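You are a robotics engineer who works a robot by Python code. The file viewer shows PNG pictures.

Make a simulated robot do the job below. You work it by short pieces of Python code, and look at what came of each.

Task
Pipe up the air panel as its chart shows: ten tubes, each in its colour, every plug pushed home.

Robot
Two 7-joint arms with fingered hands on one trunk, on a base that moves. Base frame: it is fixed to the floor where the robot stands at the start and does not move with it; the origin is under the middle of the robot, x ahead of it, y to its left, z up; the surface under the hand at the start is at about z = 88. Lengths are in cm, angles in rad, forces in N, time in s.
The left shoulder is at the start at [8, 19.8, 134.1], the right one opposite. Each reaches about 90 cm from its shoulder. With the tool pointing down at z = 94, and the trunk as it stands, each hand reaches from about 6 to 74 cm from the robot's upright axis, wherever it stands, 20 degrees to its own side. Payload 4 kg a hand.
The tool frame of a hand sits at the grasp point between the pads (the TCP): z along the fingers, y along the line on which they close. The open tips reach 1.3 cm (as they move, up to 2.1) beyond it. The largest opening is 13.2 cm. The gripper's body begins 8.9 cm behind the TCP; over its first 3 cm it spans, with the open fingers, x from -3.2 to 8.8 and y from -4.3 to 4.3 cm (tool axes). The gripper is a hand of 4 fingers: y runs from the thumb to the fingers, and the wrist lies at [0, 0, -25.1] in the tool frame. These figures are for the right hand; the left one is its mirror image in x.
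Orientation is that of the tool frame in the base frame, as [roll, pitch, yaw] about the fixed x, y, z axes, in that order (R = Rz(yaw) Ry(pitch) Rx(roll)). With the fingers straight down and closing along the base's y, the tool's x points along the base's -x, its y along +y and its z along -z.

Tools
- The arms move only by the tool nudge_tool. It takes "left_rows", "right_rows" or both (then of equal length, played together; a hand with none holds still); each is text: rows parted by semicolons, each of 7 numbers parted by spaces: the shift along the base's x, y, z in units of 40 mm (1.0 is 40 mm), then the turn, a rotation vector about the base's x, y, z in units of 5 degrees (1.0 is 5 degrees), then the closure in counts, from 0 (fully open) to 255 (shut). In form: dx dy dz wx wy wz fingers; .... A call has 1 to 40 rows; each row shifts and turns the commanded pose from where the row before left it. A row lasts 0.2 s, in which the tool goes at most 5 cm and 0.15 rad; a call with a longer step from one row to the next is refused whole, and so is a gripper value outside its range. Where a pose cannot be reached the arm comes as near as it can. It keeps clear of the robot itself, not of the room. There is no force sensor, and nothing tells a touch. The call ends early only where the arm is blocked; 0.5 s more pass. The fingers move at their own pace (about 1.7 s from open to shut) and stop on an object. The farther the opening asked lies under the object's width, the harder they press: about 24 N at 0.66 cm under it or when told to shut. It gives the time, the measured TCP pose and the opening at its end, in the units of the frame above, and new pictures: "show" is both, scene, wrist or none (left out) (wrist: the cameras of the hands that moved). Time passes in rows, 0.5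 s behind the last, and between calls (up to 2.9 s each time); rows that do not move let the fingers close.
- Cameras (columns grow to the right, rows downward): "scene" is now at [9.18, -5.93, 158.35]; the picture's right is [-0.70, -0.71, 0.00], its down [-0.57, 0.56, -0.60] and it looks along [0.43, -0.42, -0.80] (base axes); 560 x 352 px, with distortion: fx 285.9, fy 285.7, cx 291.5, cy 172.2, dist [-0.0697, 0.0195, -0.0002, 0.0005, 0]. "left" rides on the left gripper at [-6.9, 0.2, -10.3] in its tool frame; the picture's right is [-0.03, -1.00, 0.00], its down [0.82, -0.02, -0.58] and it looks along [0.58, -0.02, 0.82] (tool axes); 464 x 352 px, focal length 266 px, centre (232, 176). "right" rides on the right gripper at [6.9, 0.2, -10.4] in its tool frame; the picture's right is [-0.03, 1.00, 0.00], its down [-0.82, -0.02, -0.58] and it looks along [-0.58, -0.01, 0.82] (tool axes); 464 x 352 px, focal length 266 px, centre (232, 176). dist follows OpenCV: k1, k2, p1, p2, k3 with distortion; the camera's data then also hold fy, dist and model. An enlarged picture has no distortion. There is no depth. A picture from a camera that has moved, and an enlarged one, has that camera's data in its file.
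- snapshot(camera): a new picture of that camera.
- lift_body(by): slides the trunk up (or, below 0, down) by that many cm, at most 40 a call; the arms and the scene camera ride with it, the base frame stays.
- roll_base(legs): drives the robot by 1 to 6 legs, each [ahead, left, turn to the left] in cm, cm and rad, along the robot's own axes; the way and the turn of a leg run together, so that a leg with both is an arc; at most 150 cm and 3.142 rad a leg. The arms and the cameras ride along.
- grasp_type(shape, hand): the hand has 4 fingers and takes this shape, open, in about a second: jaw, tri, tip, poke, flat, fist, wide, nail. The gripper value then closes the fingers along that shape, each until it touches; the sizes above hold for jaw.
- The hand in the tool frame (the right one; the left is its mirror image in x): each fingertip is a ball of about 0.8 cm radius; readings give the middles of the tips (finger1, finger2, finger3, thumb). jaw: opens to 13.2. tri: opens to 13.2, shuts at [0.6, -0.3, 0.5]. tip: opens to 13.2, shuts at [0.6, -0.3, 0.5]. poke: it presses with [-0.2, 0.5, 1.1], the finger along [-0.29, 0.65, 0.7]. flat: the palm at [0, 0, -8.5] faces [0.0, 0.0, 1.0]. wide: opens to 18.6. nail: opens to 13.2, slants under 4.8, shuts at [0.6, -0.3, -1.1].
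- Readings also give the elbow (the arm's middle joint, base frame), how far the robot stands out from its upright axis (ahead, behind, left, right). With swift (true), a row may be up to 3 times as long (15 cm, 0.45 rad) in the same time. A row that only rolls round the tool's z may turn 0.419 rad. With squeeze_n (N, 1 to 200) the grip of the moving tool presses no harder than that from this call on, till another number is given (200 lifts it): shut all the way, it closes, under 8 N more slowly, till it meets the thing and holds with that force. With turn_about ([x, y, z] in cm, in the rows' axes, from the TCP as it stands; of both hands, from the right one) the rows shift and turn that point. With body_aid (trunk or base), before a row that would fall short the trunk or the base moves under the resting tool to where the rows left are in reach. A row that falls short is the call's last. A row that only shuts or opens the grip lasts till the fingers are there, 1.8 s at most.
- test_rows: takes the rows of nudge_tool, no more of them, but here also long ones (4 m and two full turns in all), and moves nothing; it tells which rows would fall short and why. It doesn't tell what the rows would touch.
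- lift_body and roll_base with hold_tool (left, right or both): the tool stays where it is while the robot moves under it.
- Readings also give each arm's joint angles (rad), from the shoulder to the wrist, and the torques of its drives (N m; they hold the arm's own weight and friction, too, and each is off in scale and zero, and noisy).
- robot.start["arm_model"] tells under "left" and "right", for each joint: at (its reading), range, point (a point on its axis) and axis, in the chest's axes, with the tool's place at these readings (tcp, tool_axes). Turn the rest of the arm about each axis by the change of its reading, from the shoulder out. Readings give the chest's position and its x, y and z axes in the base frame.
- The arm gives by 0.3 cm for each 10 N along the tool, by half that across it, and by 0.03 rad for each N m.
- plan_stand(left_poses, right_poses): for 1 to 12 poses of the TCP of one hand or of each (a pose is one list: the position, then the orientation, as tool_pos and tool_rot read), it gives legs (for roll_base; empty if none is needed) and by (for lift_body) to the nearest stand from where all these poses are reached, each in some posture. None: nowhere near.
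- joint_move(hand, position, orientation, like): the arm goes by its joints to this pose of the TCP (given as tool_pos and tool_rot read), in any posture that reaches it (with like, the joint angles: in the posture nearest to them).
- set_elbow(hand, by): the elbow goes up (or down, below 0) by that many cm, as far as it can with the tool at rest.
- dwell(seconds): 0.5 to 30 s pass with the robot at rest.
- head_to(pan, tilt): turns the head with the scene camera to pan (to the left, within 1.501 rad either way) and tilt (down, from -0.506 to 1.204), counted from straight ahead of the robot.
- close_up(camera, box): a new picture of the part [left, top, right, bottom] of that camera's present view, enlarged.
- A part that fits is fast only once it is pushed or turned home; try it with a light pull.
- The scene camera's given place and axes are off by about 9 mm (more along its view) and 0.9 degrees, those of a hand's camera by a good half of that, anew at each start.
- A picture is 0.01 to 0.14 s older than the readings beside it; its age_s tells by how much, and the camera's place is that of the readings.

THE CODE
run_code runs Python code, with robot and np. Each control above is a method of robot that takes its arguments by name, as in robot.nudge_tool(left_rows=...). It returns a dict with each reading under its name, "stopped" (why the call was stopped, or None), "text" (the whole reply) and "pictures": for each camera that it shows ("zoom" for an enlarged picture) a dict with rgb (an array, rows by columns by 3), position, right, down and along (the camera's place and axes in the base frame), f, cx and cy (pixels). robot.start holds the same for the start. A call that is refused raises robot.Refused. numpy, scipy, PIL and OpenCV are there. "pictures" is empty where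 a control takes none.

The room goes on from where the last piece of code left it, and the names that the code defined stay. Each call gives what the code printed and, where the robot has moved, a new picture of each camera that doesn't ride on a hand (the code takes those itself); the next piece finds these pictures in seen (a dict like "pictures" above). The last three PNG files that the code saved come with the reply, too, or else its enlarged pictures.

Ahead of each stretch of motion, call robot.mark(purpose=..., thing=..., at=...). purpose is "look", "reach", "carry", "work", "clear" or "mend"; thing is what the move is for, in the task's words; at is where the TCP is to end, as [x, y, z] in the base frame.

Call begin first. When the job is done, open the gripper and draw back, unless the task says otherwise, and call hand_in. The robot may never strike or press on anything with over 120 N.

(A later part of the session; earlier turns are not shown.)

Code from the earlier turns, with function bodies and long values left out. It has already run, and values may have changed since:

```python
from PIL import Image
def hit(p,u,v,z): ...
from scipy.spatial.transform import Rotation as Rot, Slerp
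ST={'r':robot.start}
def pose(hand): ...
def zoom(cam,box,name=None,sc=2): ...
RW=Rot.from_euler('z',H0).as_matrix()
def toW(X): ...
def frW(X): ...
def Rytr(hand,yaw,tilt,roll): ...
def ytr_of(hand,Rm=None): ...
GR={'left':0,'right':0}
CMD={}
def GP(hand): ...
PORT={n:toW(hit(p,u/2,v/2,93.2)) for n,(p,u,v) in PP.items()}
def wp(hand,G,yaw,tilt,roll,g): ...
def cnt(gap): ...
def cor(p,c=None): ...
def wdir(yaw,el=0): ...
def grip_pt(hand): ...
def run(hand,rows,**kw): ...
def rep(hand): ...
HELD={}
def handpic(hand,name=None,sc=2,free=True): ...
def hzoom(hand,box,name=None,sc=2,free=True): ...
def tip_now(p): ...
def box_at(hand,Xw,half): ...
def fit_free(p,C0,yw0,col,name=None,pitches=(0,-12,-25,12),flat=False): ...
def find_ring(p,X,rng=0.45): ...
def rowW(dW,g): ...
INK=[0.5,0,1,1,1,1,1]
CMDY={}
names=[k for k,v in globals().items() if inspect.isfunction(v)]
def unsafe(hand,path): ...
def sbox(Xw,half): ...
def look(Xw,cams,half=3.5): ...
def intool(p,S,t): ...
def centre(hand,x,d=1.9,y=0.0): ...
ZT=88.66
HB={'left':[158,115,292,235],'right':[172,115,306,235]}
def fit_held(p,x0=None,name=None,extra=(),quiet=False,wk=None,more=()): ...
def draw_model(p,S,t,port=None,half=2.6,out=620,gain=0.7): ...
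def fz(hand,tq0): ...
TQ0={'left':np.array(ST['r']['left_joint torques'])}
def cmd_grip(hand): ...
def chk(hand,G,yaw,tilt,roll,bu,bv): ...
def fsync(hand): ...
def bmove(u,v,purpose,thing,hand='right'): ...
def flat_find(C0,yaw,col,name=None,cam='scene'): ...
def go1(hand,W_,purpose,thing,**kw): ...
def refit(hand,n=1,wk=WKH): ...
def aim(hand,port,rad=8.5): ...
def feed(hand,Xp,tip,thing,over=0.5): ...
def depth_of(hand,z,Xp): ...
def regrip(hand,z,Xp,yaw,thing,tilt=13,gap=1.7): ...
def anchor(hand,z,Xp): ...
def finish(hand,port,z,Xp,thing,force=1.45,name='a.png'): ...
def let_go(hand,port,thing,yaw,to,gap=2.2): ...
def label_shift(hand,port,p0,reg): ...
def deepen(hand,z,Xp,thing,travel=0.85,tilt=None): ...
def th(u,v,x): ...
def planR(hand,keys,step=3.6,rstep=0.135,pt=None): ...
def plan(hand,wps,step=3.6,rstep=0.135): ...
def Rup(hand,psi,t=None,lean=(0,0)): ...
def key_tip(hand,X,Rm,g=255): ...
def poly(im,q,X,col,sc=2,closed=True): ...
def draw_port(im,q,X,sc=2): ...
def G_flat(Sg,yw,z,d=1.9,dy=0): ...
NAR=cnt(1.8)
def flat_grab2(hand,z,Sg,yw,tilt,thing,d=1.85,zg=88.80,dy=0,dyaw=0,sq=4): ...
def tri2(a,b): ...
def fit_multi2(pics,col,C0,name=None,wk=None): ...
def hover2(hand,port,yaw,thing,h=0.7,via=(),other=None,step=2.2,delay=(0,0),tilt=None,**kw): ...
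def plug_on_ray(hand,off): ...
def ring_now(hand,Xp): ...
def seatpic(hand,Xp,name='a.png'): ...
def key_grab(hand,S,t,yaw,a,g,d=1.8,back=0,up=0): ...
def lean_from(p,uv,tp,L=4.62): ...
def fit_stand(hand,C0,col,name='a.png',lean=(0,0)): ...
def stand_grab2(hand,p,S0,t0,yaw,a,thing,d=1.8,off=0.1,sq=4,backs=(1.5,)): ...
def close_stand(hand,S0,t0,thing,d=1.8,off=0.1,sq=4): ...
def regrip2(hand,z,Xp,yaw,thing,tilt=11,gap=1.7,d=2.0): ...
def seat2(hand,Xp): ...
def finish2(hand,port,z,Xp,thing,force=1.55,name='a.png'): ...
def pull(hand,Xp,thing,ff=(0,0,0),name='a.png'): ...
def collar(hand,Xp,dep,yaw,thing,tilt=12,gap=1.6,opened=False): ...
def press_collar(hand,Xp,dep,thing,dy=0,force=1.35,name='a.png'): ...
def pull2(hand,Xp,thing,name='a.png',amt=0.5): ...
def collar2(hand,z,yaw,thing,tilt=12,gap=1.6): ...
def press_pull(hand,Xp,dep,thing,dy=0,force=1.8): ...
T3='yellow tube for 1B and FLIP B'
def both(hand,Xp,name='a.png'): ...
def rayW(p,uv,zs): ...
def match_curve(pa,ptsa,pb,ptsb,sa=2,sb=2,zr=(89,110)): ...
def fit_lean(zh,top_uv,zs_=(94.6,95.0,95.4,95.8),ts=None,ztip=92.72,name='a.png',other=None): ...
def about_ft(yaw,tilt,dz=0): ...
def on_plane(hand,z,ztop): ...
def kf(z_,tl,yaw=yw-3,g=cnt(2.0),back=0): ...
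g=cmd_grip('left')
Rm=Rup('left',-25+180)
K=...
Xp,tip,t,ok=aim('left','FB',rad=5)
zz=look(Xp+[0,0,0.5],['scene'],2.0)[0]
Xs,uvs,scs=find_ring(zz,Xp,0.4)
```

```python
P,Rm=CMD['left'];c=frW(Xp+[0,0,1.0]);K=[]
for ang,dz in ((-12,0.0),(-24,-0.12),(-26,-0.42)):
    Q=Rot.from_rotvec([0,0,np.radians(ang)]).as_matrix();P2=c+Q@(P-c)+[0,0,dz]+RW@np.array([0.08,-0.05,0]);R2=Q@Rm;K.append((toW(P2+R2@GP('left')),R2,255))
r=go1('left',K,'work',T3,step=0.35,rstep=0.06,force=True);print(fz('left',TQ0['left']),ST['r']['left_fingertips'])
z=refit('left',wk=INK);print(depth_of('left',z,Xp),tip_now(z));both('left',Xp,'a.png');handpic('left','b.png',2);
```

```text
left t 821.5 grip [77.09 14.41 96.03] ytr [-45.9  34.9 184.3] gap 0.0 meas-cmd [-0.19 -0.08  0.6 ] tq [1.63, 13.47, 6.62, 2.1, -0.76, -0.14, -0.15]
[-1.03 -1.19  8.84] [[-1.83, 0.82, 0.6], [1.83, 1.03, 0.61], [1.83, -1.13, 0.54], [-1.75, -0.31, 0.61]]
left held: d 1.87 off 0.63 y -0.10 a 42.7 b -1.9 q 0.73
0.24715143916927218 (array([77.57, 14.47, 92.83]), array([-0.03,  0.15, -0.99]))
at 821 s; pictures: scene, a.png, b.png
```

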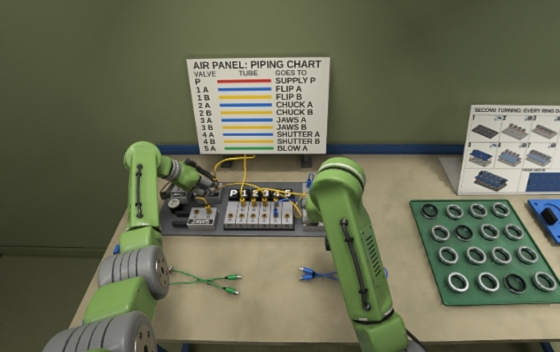

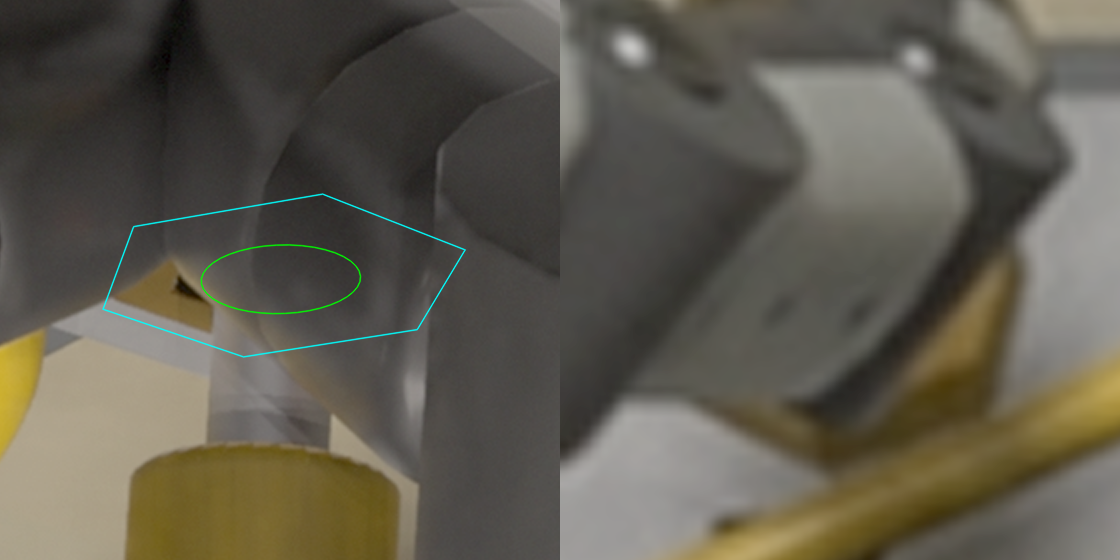

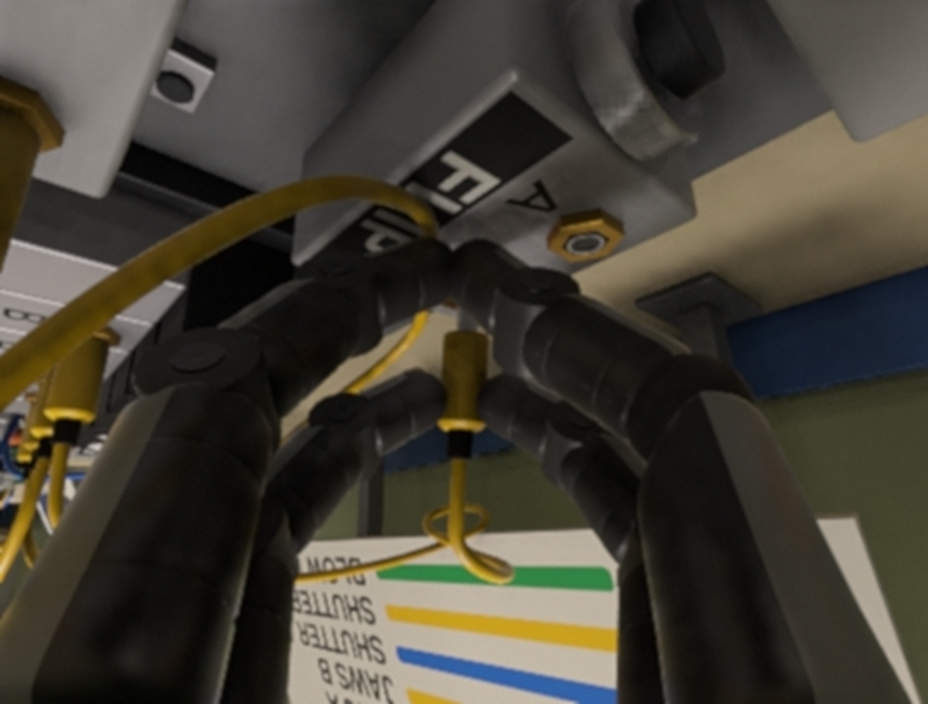

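```python
robot.mark(purpose='work',thing=T3,at=list(pose('left')[0].round(1)))
run('left',[rowW([-0.05,0.05,0.4],255),rowW([-0.1,0.2,0.27],255)]);rep('left');print(fz('left',TQ0['left']),ST['r']['left_fingertips'])
z=refit('left',wk=INK);print(depth_of('left',z,Xp),tip_now(z));hzoom('left',[170,90,300,220],'b.png',free=False);zs=zoom('scene',sbox(np.array([77,15.5,95.]),2.5),'c.png',2)
```

```text
left t 822.4 grip [77.09 14.69 96.02] ytr [-46.   34.9 184.2] gap 0.0 meas-cmd [-0.05 -0.05 -0.08] tq [0.91, 17.08, 10.4, 5.49, 0.39, 0.26, -0.02]
[ 2.16 -0.26 -0.37] [[-1.83, 0.82, 0.6], [1.83, 1.03, 0.61], [1.83, -1.13, 0.54], [-1.75, -0.31, 0.61]]
left held: d 1.96 off 0.77 y -0.09 a 38.3 b -0.2 q 0.80
0.2948593050313093 (array([77.6 , 14.46, 92.79]), array([-0.01,  0.07, -1.  ]))
at 822 s; pictures: scene, b.png, c.png
```

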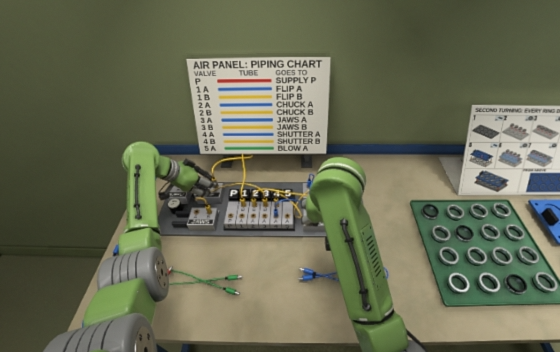

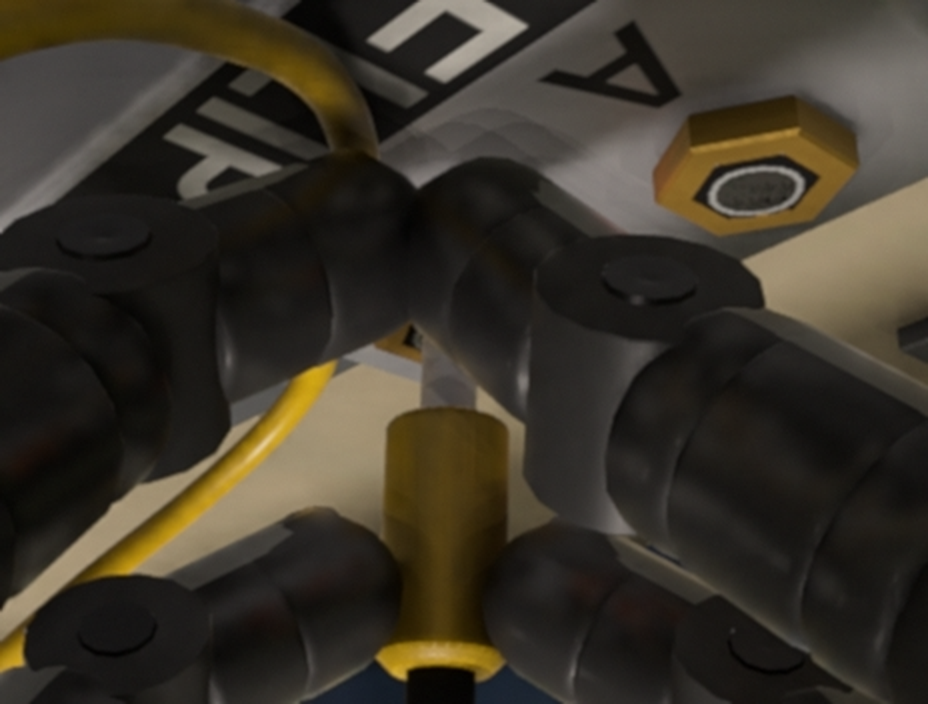

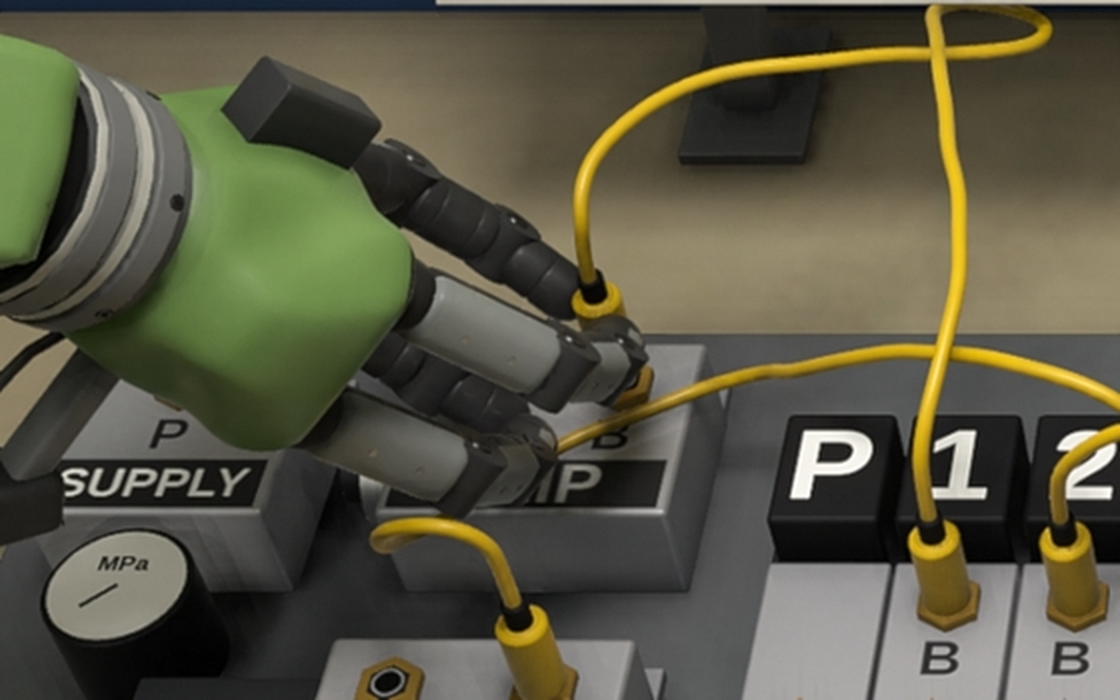

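```python
g=cmd_grip('left');yw_,tl_,rl_=ytr_of('left',CMD['left'][1]);print(g,yw_,tl_,rl_)
K=[(g+[-0.02,0.06,-0.2],Rytr('left',yw_,tl_-5,rl_-1),255),(g+[-0.02,0.1,-0.6],Rytr('left',yw_,tl_-11,rl_-2),255)]
r=go1('left',K,'work',T3,step=0.2,rstep=0.045,force=True);print(fz('left',TQ0['left']),ST['r']['left_fingertips'])
z=refit('left',wk=INK);print(depth_of('left',z,Xp),tip_now(z));both('left',Xp,'a.png');hzoom('left',[170,90,300,220],'b.png',free=False);
```

```text
[77.13 14.74 96.09] -45.85320042919426 34.959900329225476 184.22180142352101
left t 824.1 grip [77.01 14.96 95.66] ytr [-46.1  24.3 182.1] gap 0.0 meas-cmd [-0.1   0.12  0.16] tq [-0.01, 16.85, 9.17, 3.91, 0.14, 0.07, -0.03]
[2.   0.21 2.23] [[-1.79, 0.8, 0.71], [1.83, 0.97, 0.42], [1.83, -1.13, 0.54], [-1.75, -0.31, 0.61]]
left held: d 1.89 off 0.86 y -0.09 a 24.2 b -2.0 q 0.77
0.5431515664265874 (array([77.82, 14.45, 92.47]), array([ 0.04,  0.03, -1.  ]))
at 824 s; pictures: scene, a.png, b.png
```

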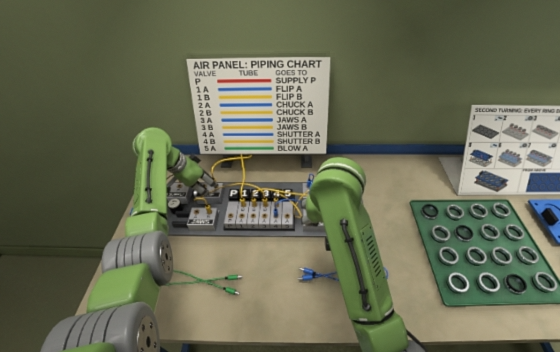

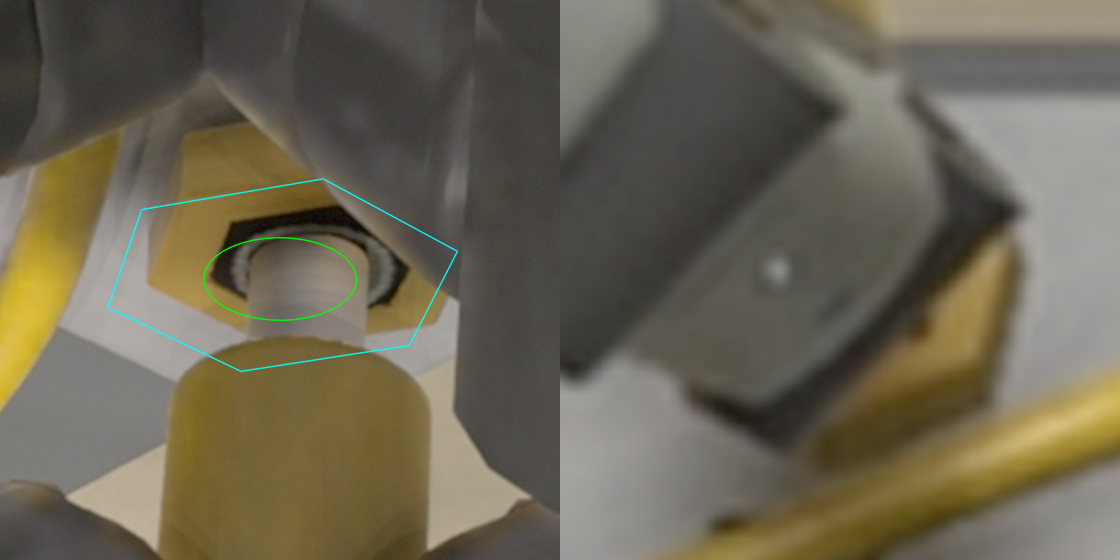

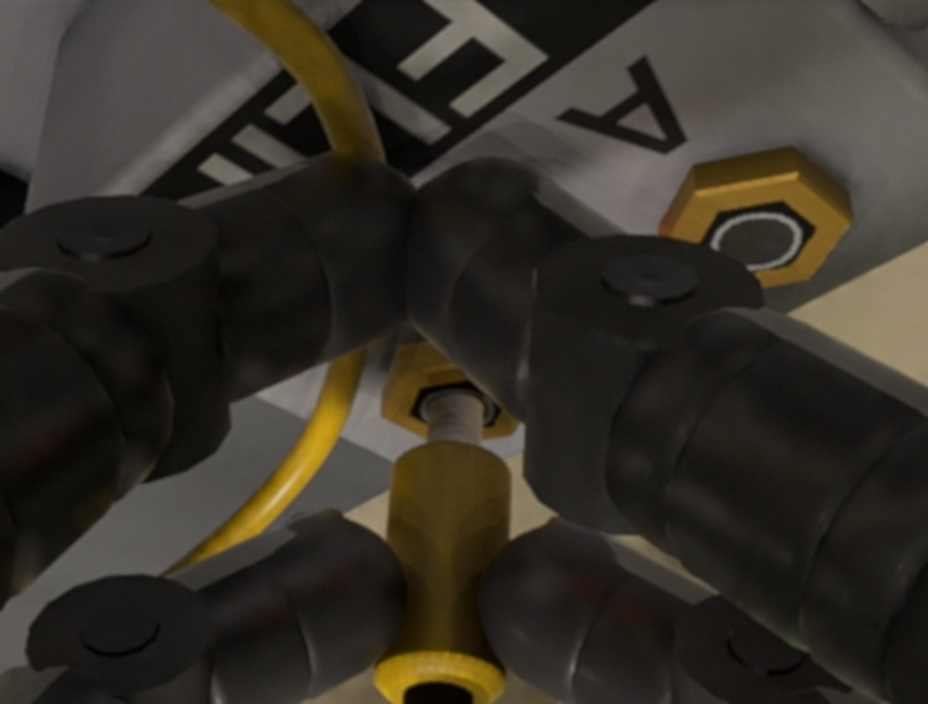

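```python
zt,(X3,uv,sc)=ring_now('left',Xp);print(X3,sc);dep=anchor('left',z,X3)
def collar3(hand,z,X,yaw,thing,tilt=12,gap=1.6,force=False):
    tip,t=tip_now(z);S=tip-1.28*t;e=np.clip((z['P']-CMD[hand][0])[2],0,0.45);lag=RW.T@(z['P']-CMD[hand][0]);G=S+[0,0,3.12]-np.r_[t[:2],0]*1.2+0.03*wdir(yaw)
    robot.mark(purpose='work',thing=thing,at=list(frW(G).round(1)));run(hand,[rowW([0,0,e],255),rowW([0,0,0],cnt(gap))])
    if not go1(hand,[(G,Rytr(hand,yaw,tilt,180),cnt(gap))],'work',thing,step=0.7,rstep=0.09,force=force): return None
    CMDY[hand]=[yaw,tilt,180];z=hzoom(hand,[HB[hand][0],105,HB[hand][2],235],free=False);fit_held(z,[3.12,0.05,0,tilt/30,0],name='c.png',wk=INK);return z
z_=collar3('left',z,X3,-35,T3);zt,(X3,uv,sc)=ring_now('left',Xp);print(X3,sc);dep=anchor('left',z_,X3);print(tip_now(z_))
```

```text
[77.4  14.82 93.13] 0.5546174049377441
in tool: d 1.57 off 0.31 y -0.10 a 24.2 b -2.0
anchored by -0.65, depth 0.33
left t 826.8 grip [77.37 14.7  97.15] ytr [-35.1  11.9 179.8] gap 1.54 meas-cmd [ 0.   -0.06 -0.04] tq [0.49, 19.57, 11.72, 6.28, 0.43, 0.11, 0.01]
left held: d 3.50 off 0.84 y 0.38 a 14.6 b -4.0 q 0.72
[77.67 14.5  93.13] 1.3312880992889404
in tool: d 3.26 off 0.59 y 0.36 a 14.6 b -4.0
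anchored by -0.35, depth 0.50
(array([77.63, 14.49, 92.63]), array([ 0.  ,  0.08, -1.  ]))
at 827 s; pictures: scene, c.png
```

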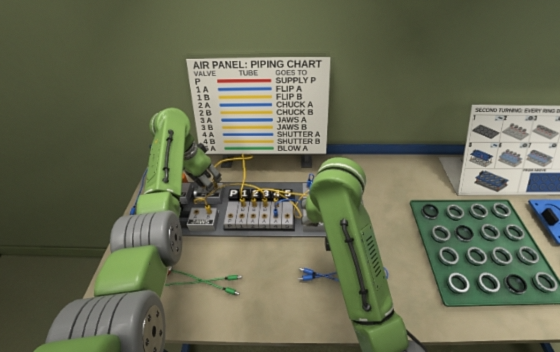

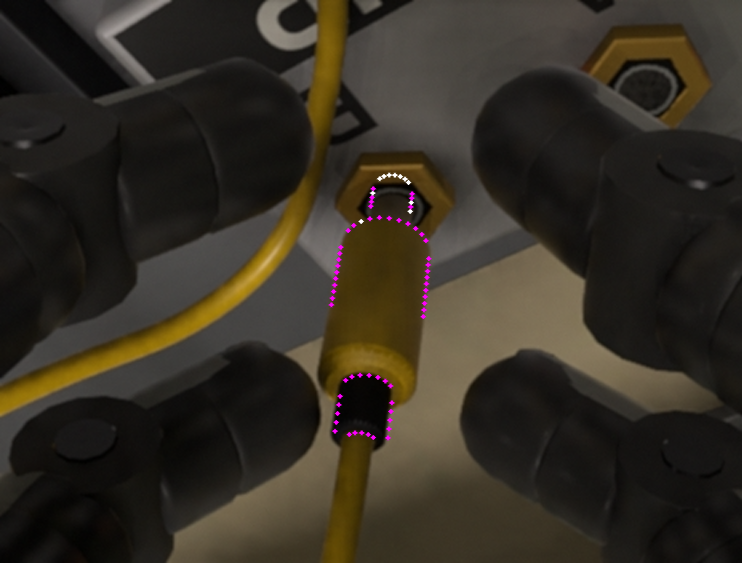

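```python
def centre_collar(hand,z,X,yaw,thing,tilt=12,gap=1.6,beyond=0.08):
    tip,t=tip_now(z);S=tip-1.28*t;G=S-3.1*t+beyond*wdir(yaw);g=toW(z['P']+z['R']@GP(hand))
    if not go1(hand,[(cmd_grip(hand)+(G-g),Rytr(hand,yaw,tilt,180),cnt(gap))],'work',thing,step=0.7,rstep=0.09): return None
    CMDY[hand]=[yaw,tilt,180];z=hzoom(hand,[HB[hand][0],105,HB[hand][2],235],free=False);fit_held(z,intool(z,S,t),name='c.png',wk=INK)
    zt,(X3,uv,sc)=ring_now(hand,X);X3=X3 if sc>0.9 else X;dep=anchor(hand,z,X3);print(X3,'%.1f'%sc,tip_now(z));return z,X3,dep
z_,X3,dep=centre_collar('left',z_,X3,-35,T3)
```

```text
left t 827.6 grip [77.6  14.14 96.93] ytr [-35.7  11.9 179.3] gap 1.54 meas-cmd [-0.11  0.05 -0.08] tq [-0.34, 19.59, 12.01, 6.2, 0.43, 0.17, 0.11]
in tool: d 3.10 off -0.01 y -0.00 a 14.6 b -4.1
left held: d 3.30 off 0.16 y 0.08 a 13.7 b -4.7 q 0.78
in tool: d 3.08 off -0.06 y 0.07 a 13.7 b -4.7
anchored by -0.31, depth 0.47
[77.66 14.46 93.13] 1.4 (array([77.64, 14.46, 92.66]), array([ 0.02,  0.08, -1.  ]))
at 828 s; pictures: scene, c.png
```

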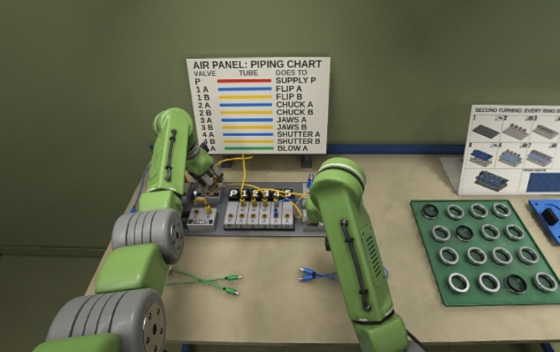

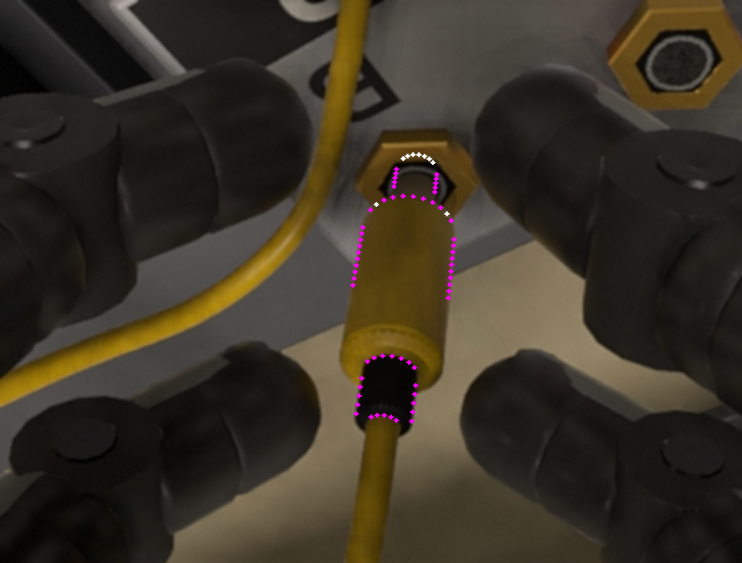

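```python
def seat(hand,z,X,dep,thing,force=1.8):
    """close on the collar, bring the plug upright, press home and try it"""
    tip,t=tip_now(z);dv=np.r_[t[:2]*3.6,0];n=np.linalg.norm(dv)
    if n>0.12:
        robot.mark(purpose='work',thing=thing,at=list((CMD[hand][0]-[0,0,1.28-dep]).round(1)));run(hand,[rowW([0,0,0],255),rowW(dv+[0.08,0,-0.12],255)],squeeze_n=24);dep+=0.12
    return press_pull(hand,X,dep,thing,dy=0 if n>0.12 else HELD[hand]['x'][2],force=force)
ok=seat('left',z_,X3,dep,T3);print(ok)
```

```text
pressed: grip [78.08 14.19 95.88] lag [ 0.4  -0.19  1.39] F [ 4.6 -3.7 17.9] tips [[1.8, 0.64, 0.38], [1.73, -0.64, 0.33]]
drop 1.10 (wanted 0.69)
False
at 831 s; pictures: scene, b.png
```

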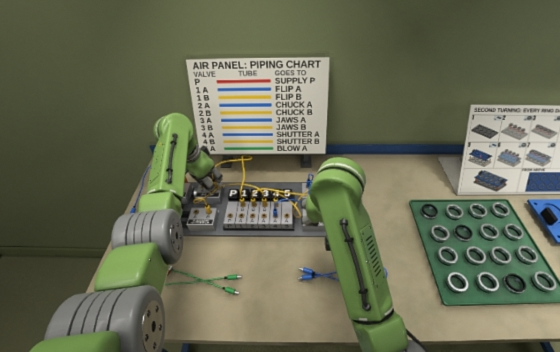

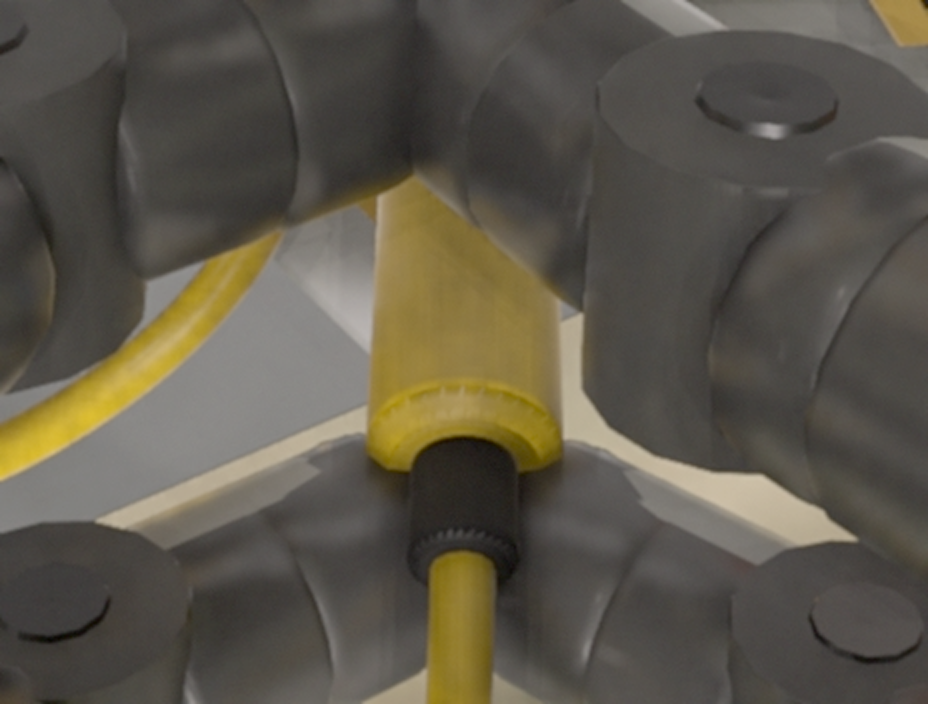

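```python
def ease_open(hand,X,thing):
    e=RW.T@(pose(hand)[0]-CMD[hand][0]);robot.mark(purpose='work',thing=thing,at=list(pose(hand)[0].round(1)));n=max(1,int(np.ceil(e[2]/0.6)))
    run(hand,[rowW(np.r_[e[:2]*0.5,e[2]]/n,255)]*n+[rowW([0,0,0],cnt(1.6))]);rep(hand)
    z=hzoom(hand,[HB[hand][0],105,HB[hand][2],235],free=False);fit_held(z,[2.8,-0.2,0,13/30,0],name='b.png',wk=INK)
    zt,(X3,uv,sc)=ring_now(hand,X);print(X3,sc);X3=X3 if sc>0.9 else X;dep=anchor(hand,z,X3);print(tip_now(z));seatpic(hand,X3);return z,X3,dep
z_,X3,dep=ease_open('left',X3,T3)
```

```text
left t 832.5 grip [77.87 14.4  95.82] ytr [-35.5  11.9 179.6] gap 1.63 meas-cmd [-0.    0.12 -0.01] tq [0.3, 20.34, 12.31, 5.56, 0.43, 0.02, 0.04]
left held: d 2.92 off -0.02 y 0.11 a 13.5 b -0.4 q 0.65
[77.17 14.53 93.13] 0.5424885153770447
in tool: d 2.76 off -0.18 y 0.11 a 13.5 b -0.4
anchored by -0.23, depth 1.39
(array([77.65, 14.51, 91.74]), array([-0.02,  0.02, -1.  ]))
-0.6817264913053901 200.9532633504356
at 832 s; pictures: scene, b.png, a.png
```

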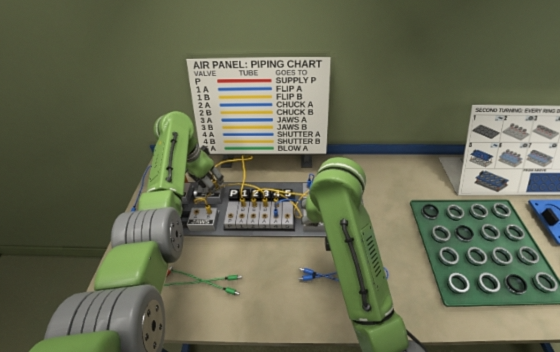

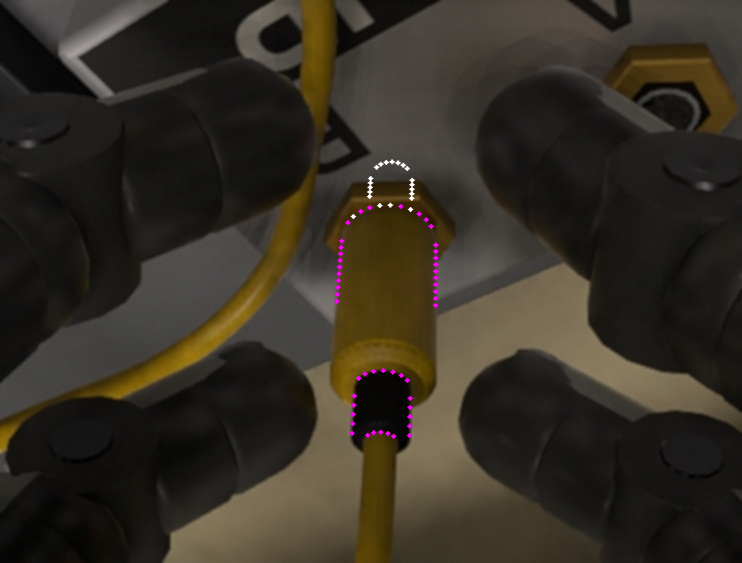

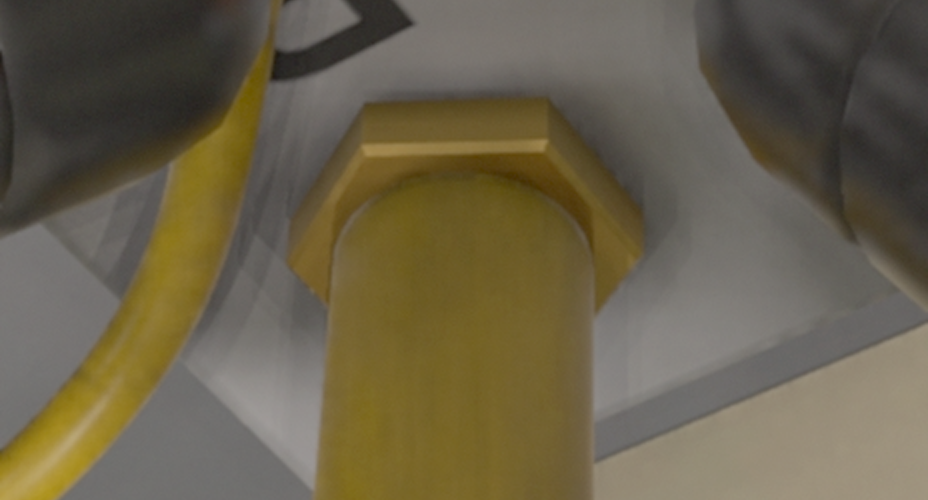

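```python
def try_pull(hand,z,X,thing,d=2.1):
    dv=centre(hand,HELD[hand]['x'],d=d);robot.mark(purpose='work',thing=thing,at=list((CMD[hand][0]+dv).round(1)))
    run(hand,[np.r_[dv/4,0,0,0,GR[hand]],rowW([0,0,0],255)],squeeze_n=12);TQ0[hand]=np.array(ST['r'][hand+'_joint torques']);print(ST['r'][hand+'_fingertips'][1:3]);g1=grip_pt(hand)
    run(hand,[rowW([0,0,0.4],255)]);print('rise %.2f'%(grip_pt(hand)-g1)[2],'lag',RW.T@(pose(hand)[0]-CMD[hand][0]),'F',fz(hand,TQ0[hand]).round(1))
try_pull('left',z_,X3,T3);W_=let_go('left','FB',T3,-35,np.array([62,22,104.]));seatpic('left',X3);
```

```text
[[1.86, 1.09, 0.48], [1.82, -1.21, 0.47]]
rise 0.09 lag [-0.    0.09 -0.51] F [-1.2  0.3 -5.7]
-0.6808467907294793 203.54569584221937
at 836 s; pictures: scene, a.png
```

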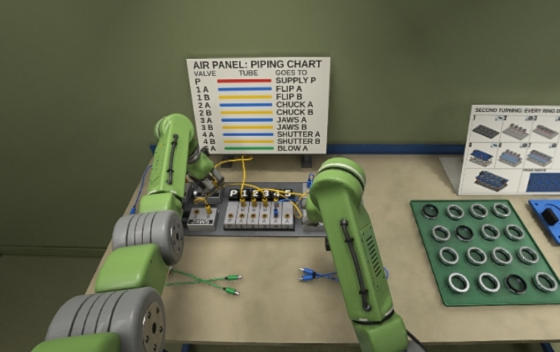

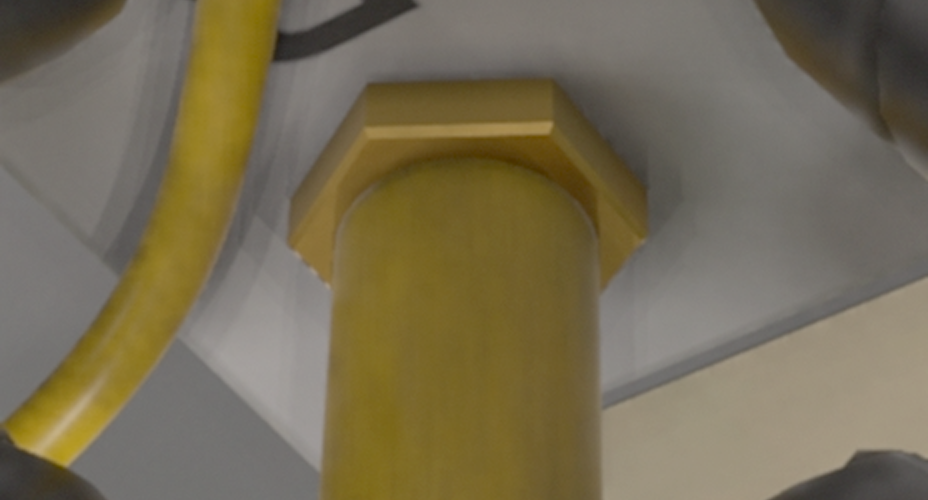

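```python
W_=[W_[0],wp('left',np.array([73.5,17.5,101.5]),-33,16,180,cnt(2.2)),wp('left',np.array([64,14,106.]),-35,22,180,cnt(2.1))]
go1('left',W_,'clear',T3,step=2.0,rstep=0.1)
zs=zoom('scene',sbox(np.array([51,-20,88.5]),13),'a.png',2);zz=zoom('scene',sbox(np.array([70,0,95.]),26),'b.png',2);handpic('right','c.png',2);
```

```text
left t 838.6 grip [ 63.91  14.04 106.16] ytr [-34.6  22.  180.4] gap 2.25 meas-cmd [-0.09  0.04  0.16] tq [0.04, 13.19, 11.25, 4.6, 0.5, 0.33, 0.02]
at 839 s; pictures: scene, a.png, b.png, c.png
```

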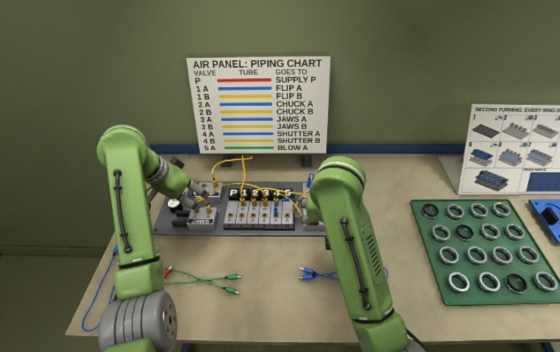

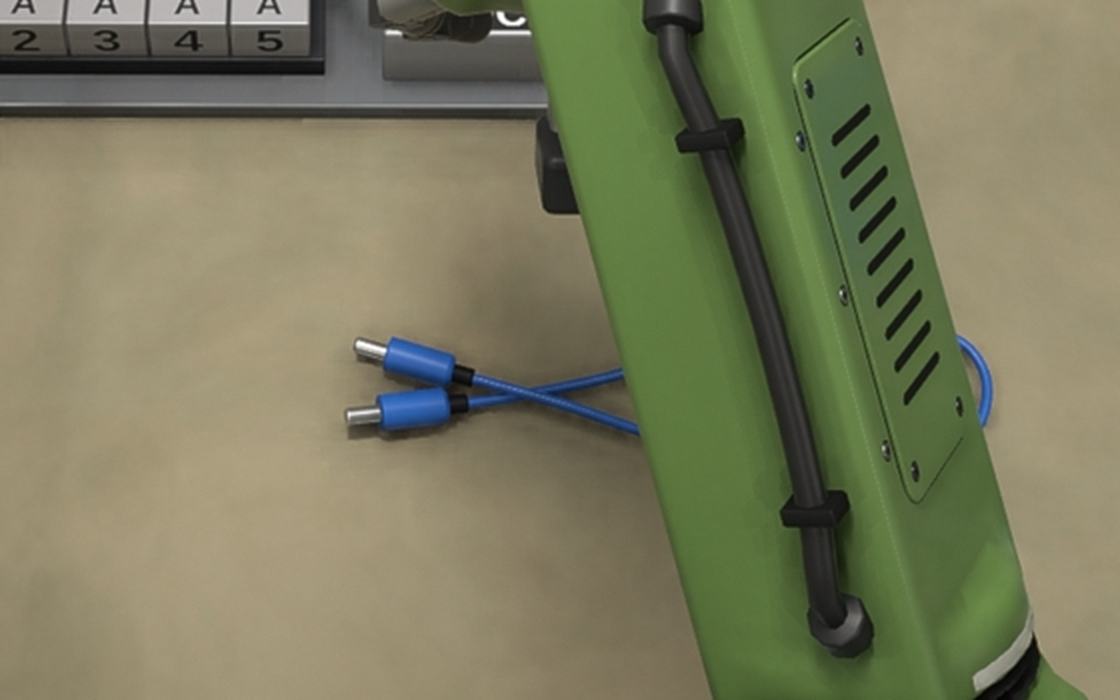

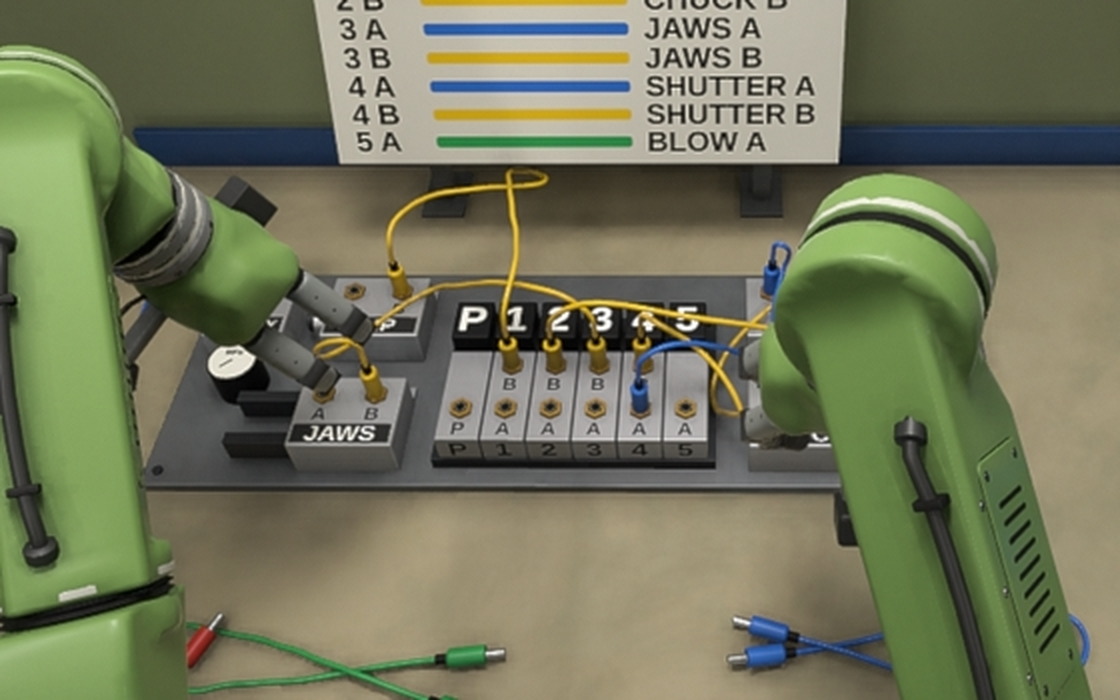

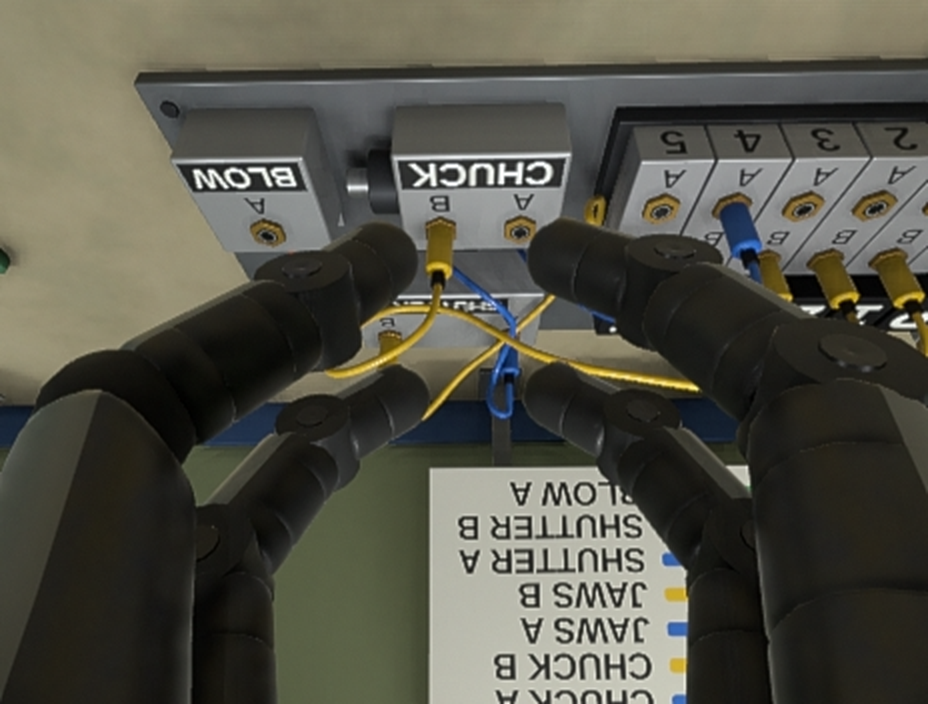

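```python
T6='blue tube 3A - JAWS A'
print(T3)
a_=toW(hit(cor(zs),418/2,361/2,ZT));b_=toW(hit(cor(zs),412/2,409/2,ZT));print(a_,b_)
Sg,yw=flat_find(a_,72,'b','a.png');Sg2,yw2=flat_find(b_,95,'b','b.png');print(Sg,yw,Sg2,yw2)
for bu,bv in [(-7,-9.7),(-7,-3),(-4,-9.7),(-4,-3),(-1,-6)]:
    print(bu,bv,chk('right',G_flat(Sg,yw,88.8),yw,72,0,bu,bv),chk('right',[55,-8,134.5],75,135,5,bu,bv),chk('left',[54,-6,91],-45,18,180,bu,bv))
```

```text
yellow tube for 1B and FLIP B
[ 50.19 -14.7   88.66] [ 48.31 -14.39  88.66]
Traceback (most recent call last):
  File "code153", line 7, in flat_find
    p=look(np.r_[C0[:2],ZT],[cam],4)[0];dbg=[];o=fit_plug(p,np.r_[C0[:2],ZT],yaw,col,dbg);print('plug',o[0],'yaw %.1f'%o[1],'res %.3f'%o[3])
                                                 ~~~~~~~~^^^^^^^^^^^^^^^^^^^^^^^^^^^^^^^^
  File "code19", line 85, in fit_plug
    s_=least_squares(f,[C0[0],C0[1],yaw/30,0,0],loss='cauchy',f_scale=0.03,diff_step=None,x_scale=0.1)
  File "code19", line 83, in f
    C,t=un(x);d=hulld(projN(q,frWN(cyl(C,t,RB+x[3],-LB/2-x[3],LB/2+x[3]))),pts)/k
                ~~~~~^^^^^^^^^^^^^^^^^^^^^^^^^^^^^^^^^^^^^^^^^^^^^^^^^^^^^^^^^^
  File "code19", line 57, in hulld
    eq=ConvexHull(uv).equations;return (pts@eq[:,:2].T+eq[:,2]).max(1)
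       ~~~~~~~~~~^^^^
scipy.spatial._qhull.QhullError: QH6214 qhull input error: not enough points(2) to construct initial simplex (need 3)

While executing:  | qhull i Qt
Options selected for Qhull 2020.2.r 2020/08/31:
  run-id 1372389690  incidence  Qtriangulate  _pre-merge  _zero-centrum
  _maxoutside  0
at 839 s; pictures: 1870_zoom.png
```

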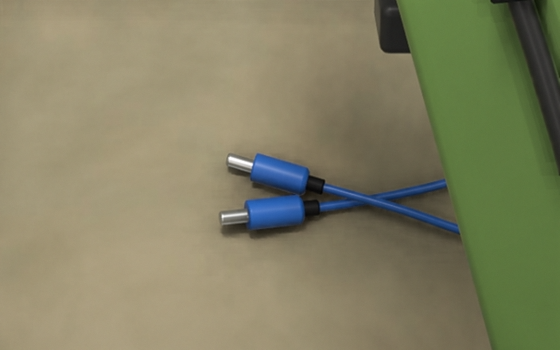

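```python
import types
used=set()
for k,v in list(globals().items()):
    if isinstance(v,types.FunctionType):
        def names(co):
            s=set(co.co_names)
            for c_ in co.co_consts:
                if isinstance(c_,types.CodeType): s|=names(c_)
            return s
        for n in names(v.__code__):
            if n in globals() and not isinstance(globals()[n],(types.FunctionType,types.ModuleType,type)): used.add((n,k))
from collections import defaultdict
dd=defaultdict(list)
for n,k in used: dd[n].append(k)
print({n:v[:3] for n,v in dd.items() if not n.isupper() or len(n)<=2})
```

```text
{'ST': ['push', 'base_to', 'base_uv'], 'SG': ['caps', 'plug_nominal', 'wp_top'], 'UP': ['hover_pic', 'Rpick', 'overlay'], 'RW': ['try_pull', 'fit_stand', 'ease_open'], 'HB': ['centre_collar', 'refit', 'collar2'], 'PC': ['fit_dims', 'bundle', 'rebundle'], 'robot': ['press', 'ease_open', 'go'], 'LB': ['draw_plug', 'overlay', 'fit_plug'], 'GR': ['run2', 'flat_grab2', 'close_on'], 'O0': ['frW', 'toW', 'frWN'], 'RS': ['overlay', 'draw_plug'], 'AM': ['ik', 'ikall', 'fk'], 'ft': ['about_ft'], 'PO': ['label_shift', 'rebundle'], 'ZT': ['bundle', 'fit_dims', 'flat_find'], 'yw': ['kf'], 'x': ['fit_multi2', 'bundle', 'sil_fit'], 'ang': ['cyl'], 'H0': ['ytr_of', 'Rytr'], 'q': ['th'], 'QO': ['rebundle'], 'RB': ['draw_plug', 'fit_plug', 'overlay'], 'Rx': ['th'], 'FB': ['flat_grab2', 'flat_grab'], 'LS': ['draw_plug', 'overlay'], 'A_': ['plug_nominal'], 'Sg': ['kf']}
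at 839 s; pictures: none, as the robot has not moved
```

```python
ang=np.linspace(0,2*np.pi,48,endpoint=False);T6='blue tube for 3A and JAWS A'
Sg,yw=flat_find(a_,72,'b','a.png');Sg2,yw2=flat_find(b_,95,'b','b.png');print(Sg,yw,Sg2,yw2)
for bu,bv in [(-7,-9.7),(-7,-3),(-4,-9.7),(-4,-3),(-1,-6)]:
    print(bu,bv,chk('right',G_flat(Sg,yw,88.8),yw,72,0,bu,bv),chk('right',[55,-8,134.5],75,135,5,bu,bv),chk('left',[54,-6,91],-45,18,180,bu,bv))
```

```text
plug [ 50.15 -14.72  88.66] yaw 71.9 res 0.013
plug [ 48.36 -14.5   88.66] yaw 97.2 res 0.019
[ 50.55 -13.48  88.66] 71.88216721337398 [ 48.19 -13.21  88.66] 97.21113867155982
-7 -9.7 (False, array([ 57.,  15.,  22.,  23., 110.,  77.])) (False, array([ 53.,  19.,  27.,  19., 113.,  71.])) (False, array([ 52.,  17.,  24.,  17., 112.,  81.]))
-7 -3 (False, array([ 58.,  17.,  24.,  25., 112.,  84.])) (False, array([ 53.,  19.,  27.,  21., 113.,  77.])) (False, array([ 53.,  18.,  25.,  14., 113.,  77.]))
-4 -9.7 (False, array([ 55.,  11.,  18.,  22., 109.,  79.])) (False, array([ 50.,  16.,  24.,  19., 111.,  69.])) (False, array([ 49.,  14.,  21.,  17., 110.,  84.]))
-4 -3 (False, array([ 56.,  13.,  20.,  24., 110.,  86.])) (False, array([ 50.,  16.,  24.,  21., 111.,  75.])) (False, array([ 51.,  16.,  23.,  14., 111.,  81.]))
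-1 -6 (False, array([ 53.,   9.,  16.,  23., 108.,  85.])) (False, array([ 47.,  14.,  21.,  20., 110.,  70.])) (False, array([ 47.,  12.,  19.,  16., 109.,  85.]))
at 839 s; pictures: a.png, b.png
```

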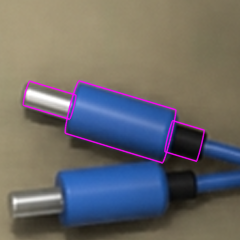

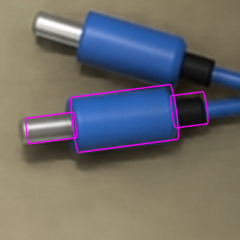

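```python
bmove(-2.5,-6,'reach',T6)
R_=[wp('right',np.array([50.5,-16,100.]),42,52,80,NAR),wp('right',G_flat(Sg,yw,94,dy=-0.7),yw-3,68,12,NAR),wp('right',G_flat(Sg,yw,91.3,dy=-0.7),yw,71,0,NAR)]
r=go1('right',R_,'reach',T6,step=2.5,rstep=0.13)
if r:
    z=hzoom('right',box_at('right',Sg-wdir(yw),3.5));Sg,yw,_=fit_free(z,Sg-1.3*wdir(yw),yw,'b','a.png',flat=True)
```

```text
base [ -2.99  -5.79 136.12] [-1.24, -28.06, -0.423]
rows 23 hand gap [26. 26. 27. 28. 29. 29. 30. 30. 30. 31. 31. 32. 32.] min 25.7 tcp dist [34. 34. 34. 34. 34. 35. 35. 35. 35. 36. 36. 37. 37.]
right True D,out,ex,ey,ez,bend
 [[ 36.  11.  18.  16. 109. 103.]
 [ 33.   4.  11.  19. 107.  83.]
 [ 35.   1.   8.  20. 107.  71.]
 [ 42.   3.  11.  20. 107.  76.]
 [ 51.   9.  16.  22. 108.  85.]
 [ 53.  11.  18.  23. 109.  85.]]
at 840 s; pictures: scene
```

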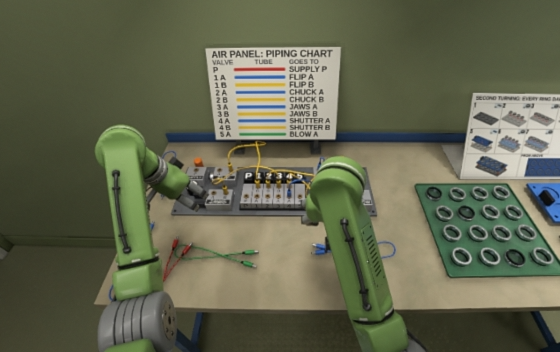

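```python
def pathok(hand,W_,step=2.5,rstep=0.13):
    pth=plan(hand,W_,step,rstep);b,s_=unsafe(hand,pth);return bool(b),len(pth),'Dmax %.0f outmin %.1f bend %.0f'%(s_[:,0].max(),s_[:,1].min(),s_[:,5].max())
for via in [([55,-18,101],50,42,85),([55,-18,101],60,40,80),([57,-18,102],55,50,80),([54,-19,101],65,40,85)]:
    R_[0]=wp('right',np.array(via[0],float),*via[1:],NAR);print(via,pathok('right',R_))
```

```text
([55, -18, 101], 50, 42, 85) (False, 22, 'Dmax 53 outmin 7.4 bend 103')
([55, -18, 101], 60, 40, 80) (False, 21, 'Dmax 53 outmin 7.9 bend 103')
([57, -18, 102], 55, 50, 80) (False, 22, 'Dmax 53 outmin 7.8 bend 103')
([54, -19, 101], 65, 40, 85) (False, 22, 'Dmax 53 outmin 8.1 bend 103')
at 840 s; pictures: none, as the robot has not moved
```

```python
R_[0]=wp('right',np.array([54,-18.5,100.5]),58,42,82,NAR)
r=go1('right',R_,'reach',T6,step=2.5,rstep=0.13)
if r:
    z=hzoom('right',box_at('right',Sg-wdir(yw),3.5));Sg,yw,_=fit_free(z,Sg-1.3*wdir(yw),yw,'b','a.png',flat=True)
```

```text
right t 845.1 grip [ 50.94 -15.78  91.25] ytr [71.7 71.3 -0. ] gap 1.83 meas-cmd [ 0.31 -0.28 -0.04] tq [-0.67, 11.05, 11.09, 6.14, 0.98, 0.47, -0.01]
shoulder [ 50.27 -14.1   88.17] yaw 68.3 pitch -3.8 score 25/70
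at 845 s; pictures: scene, a.png
```

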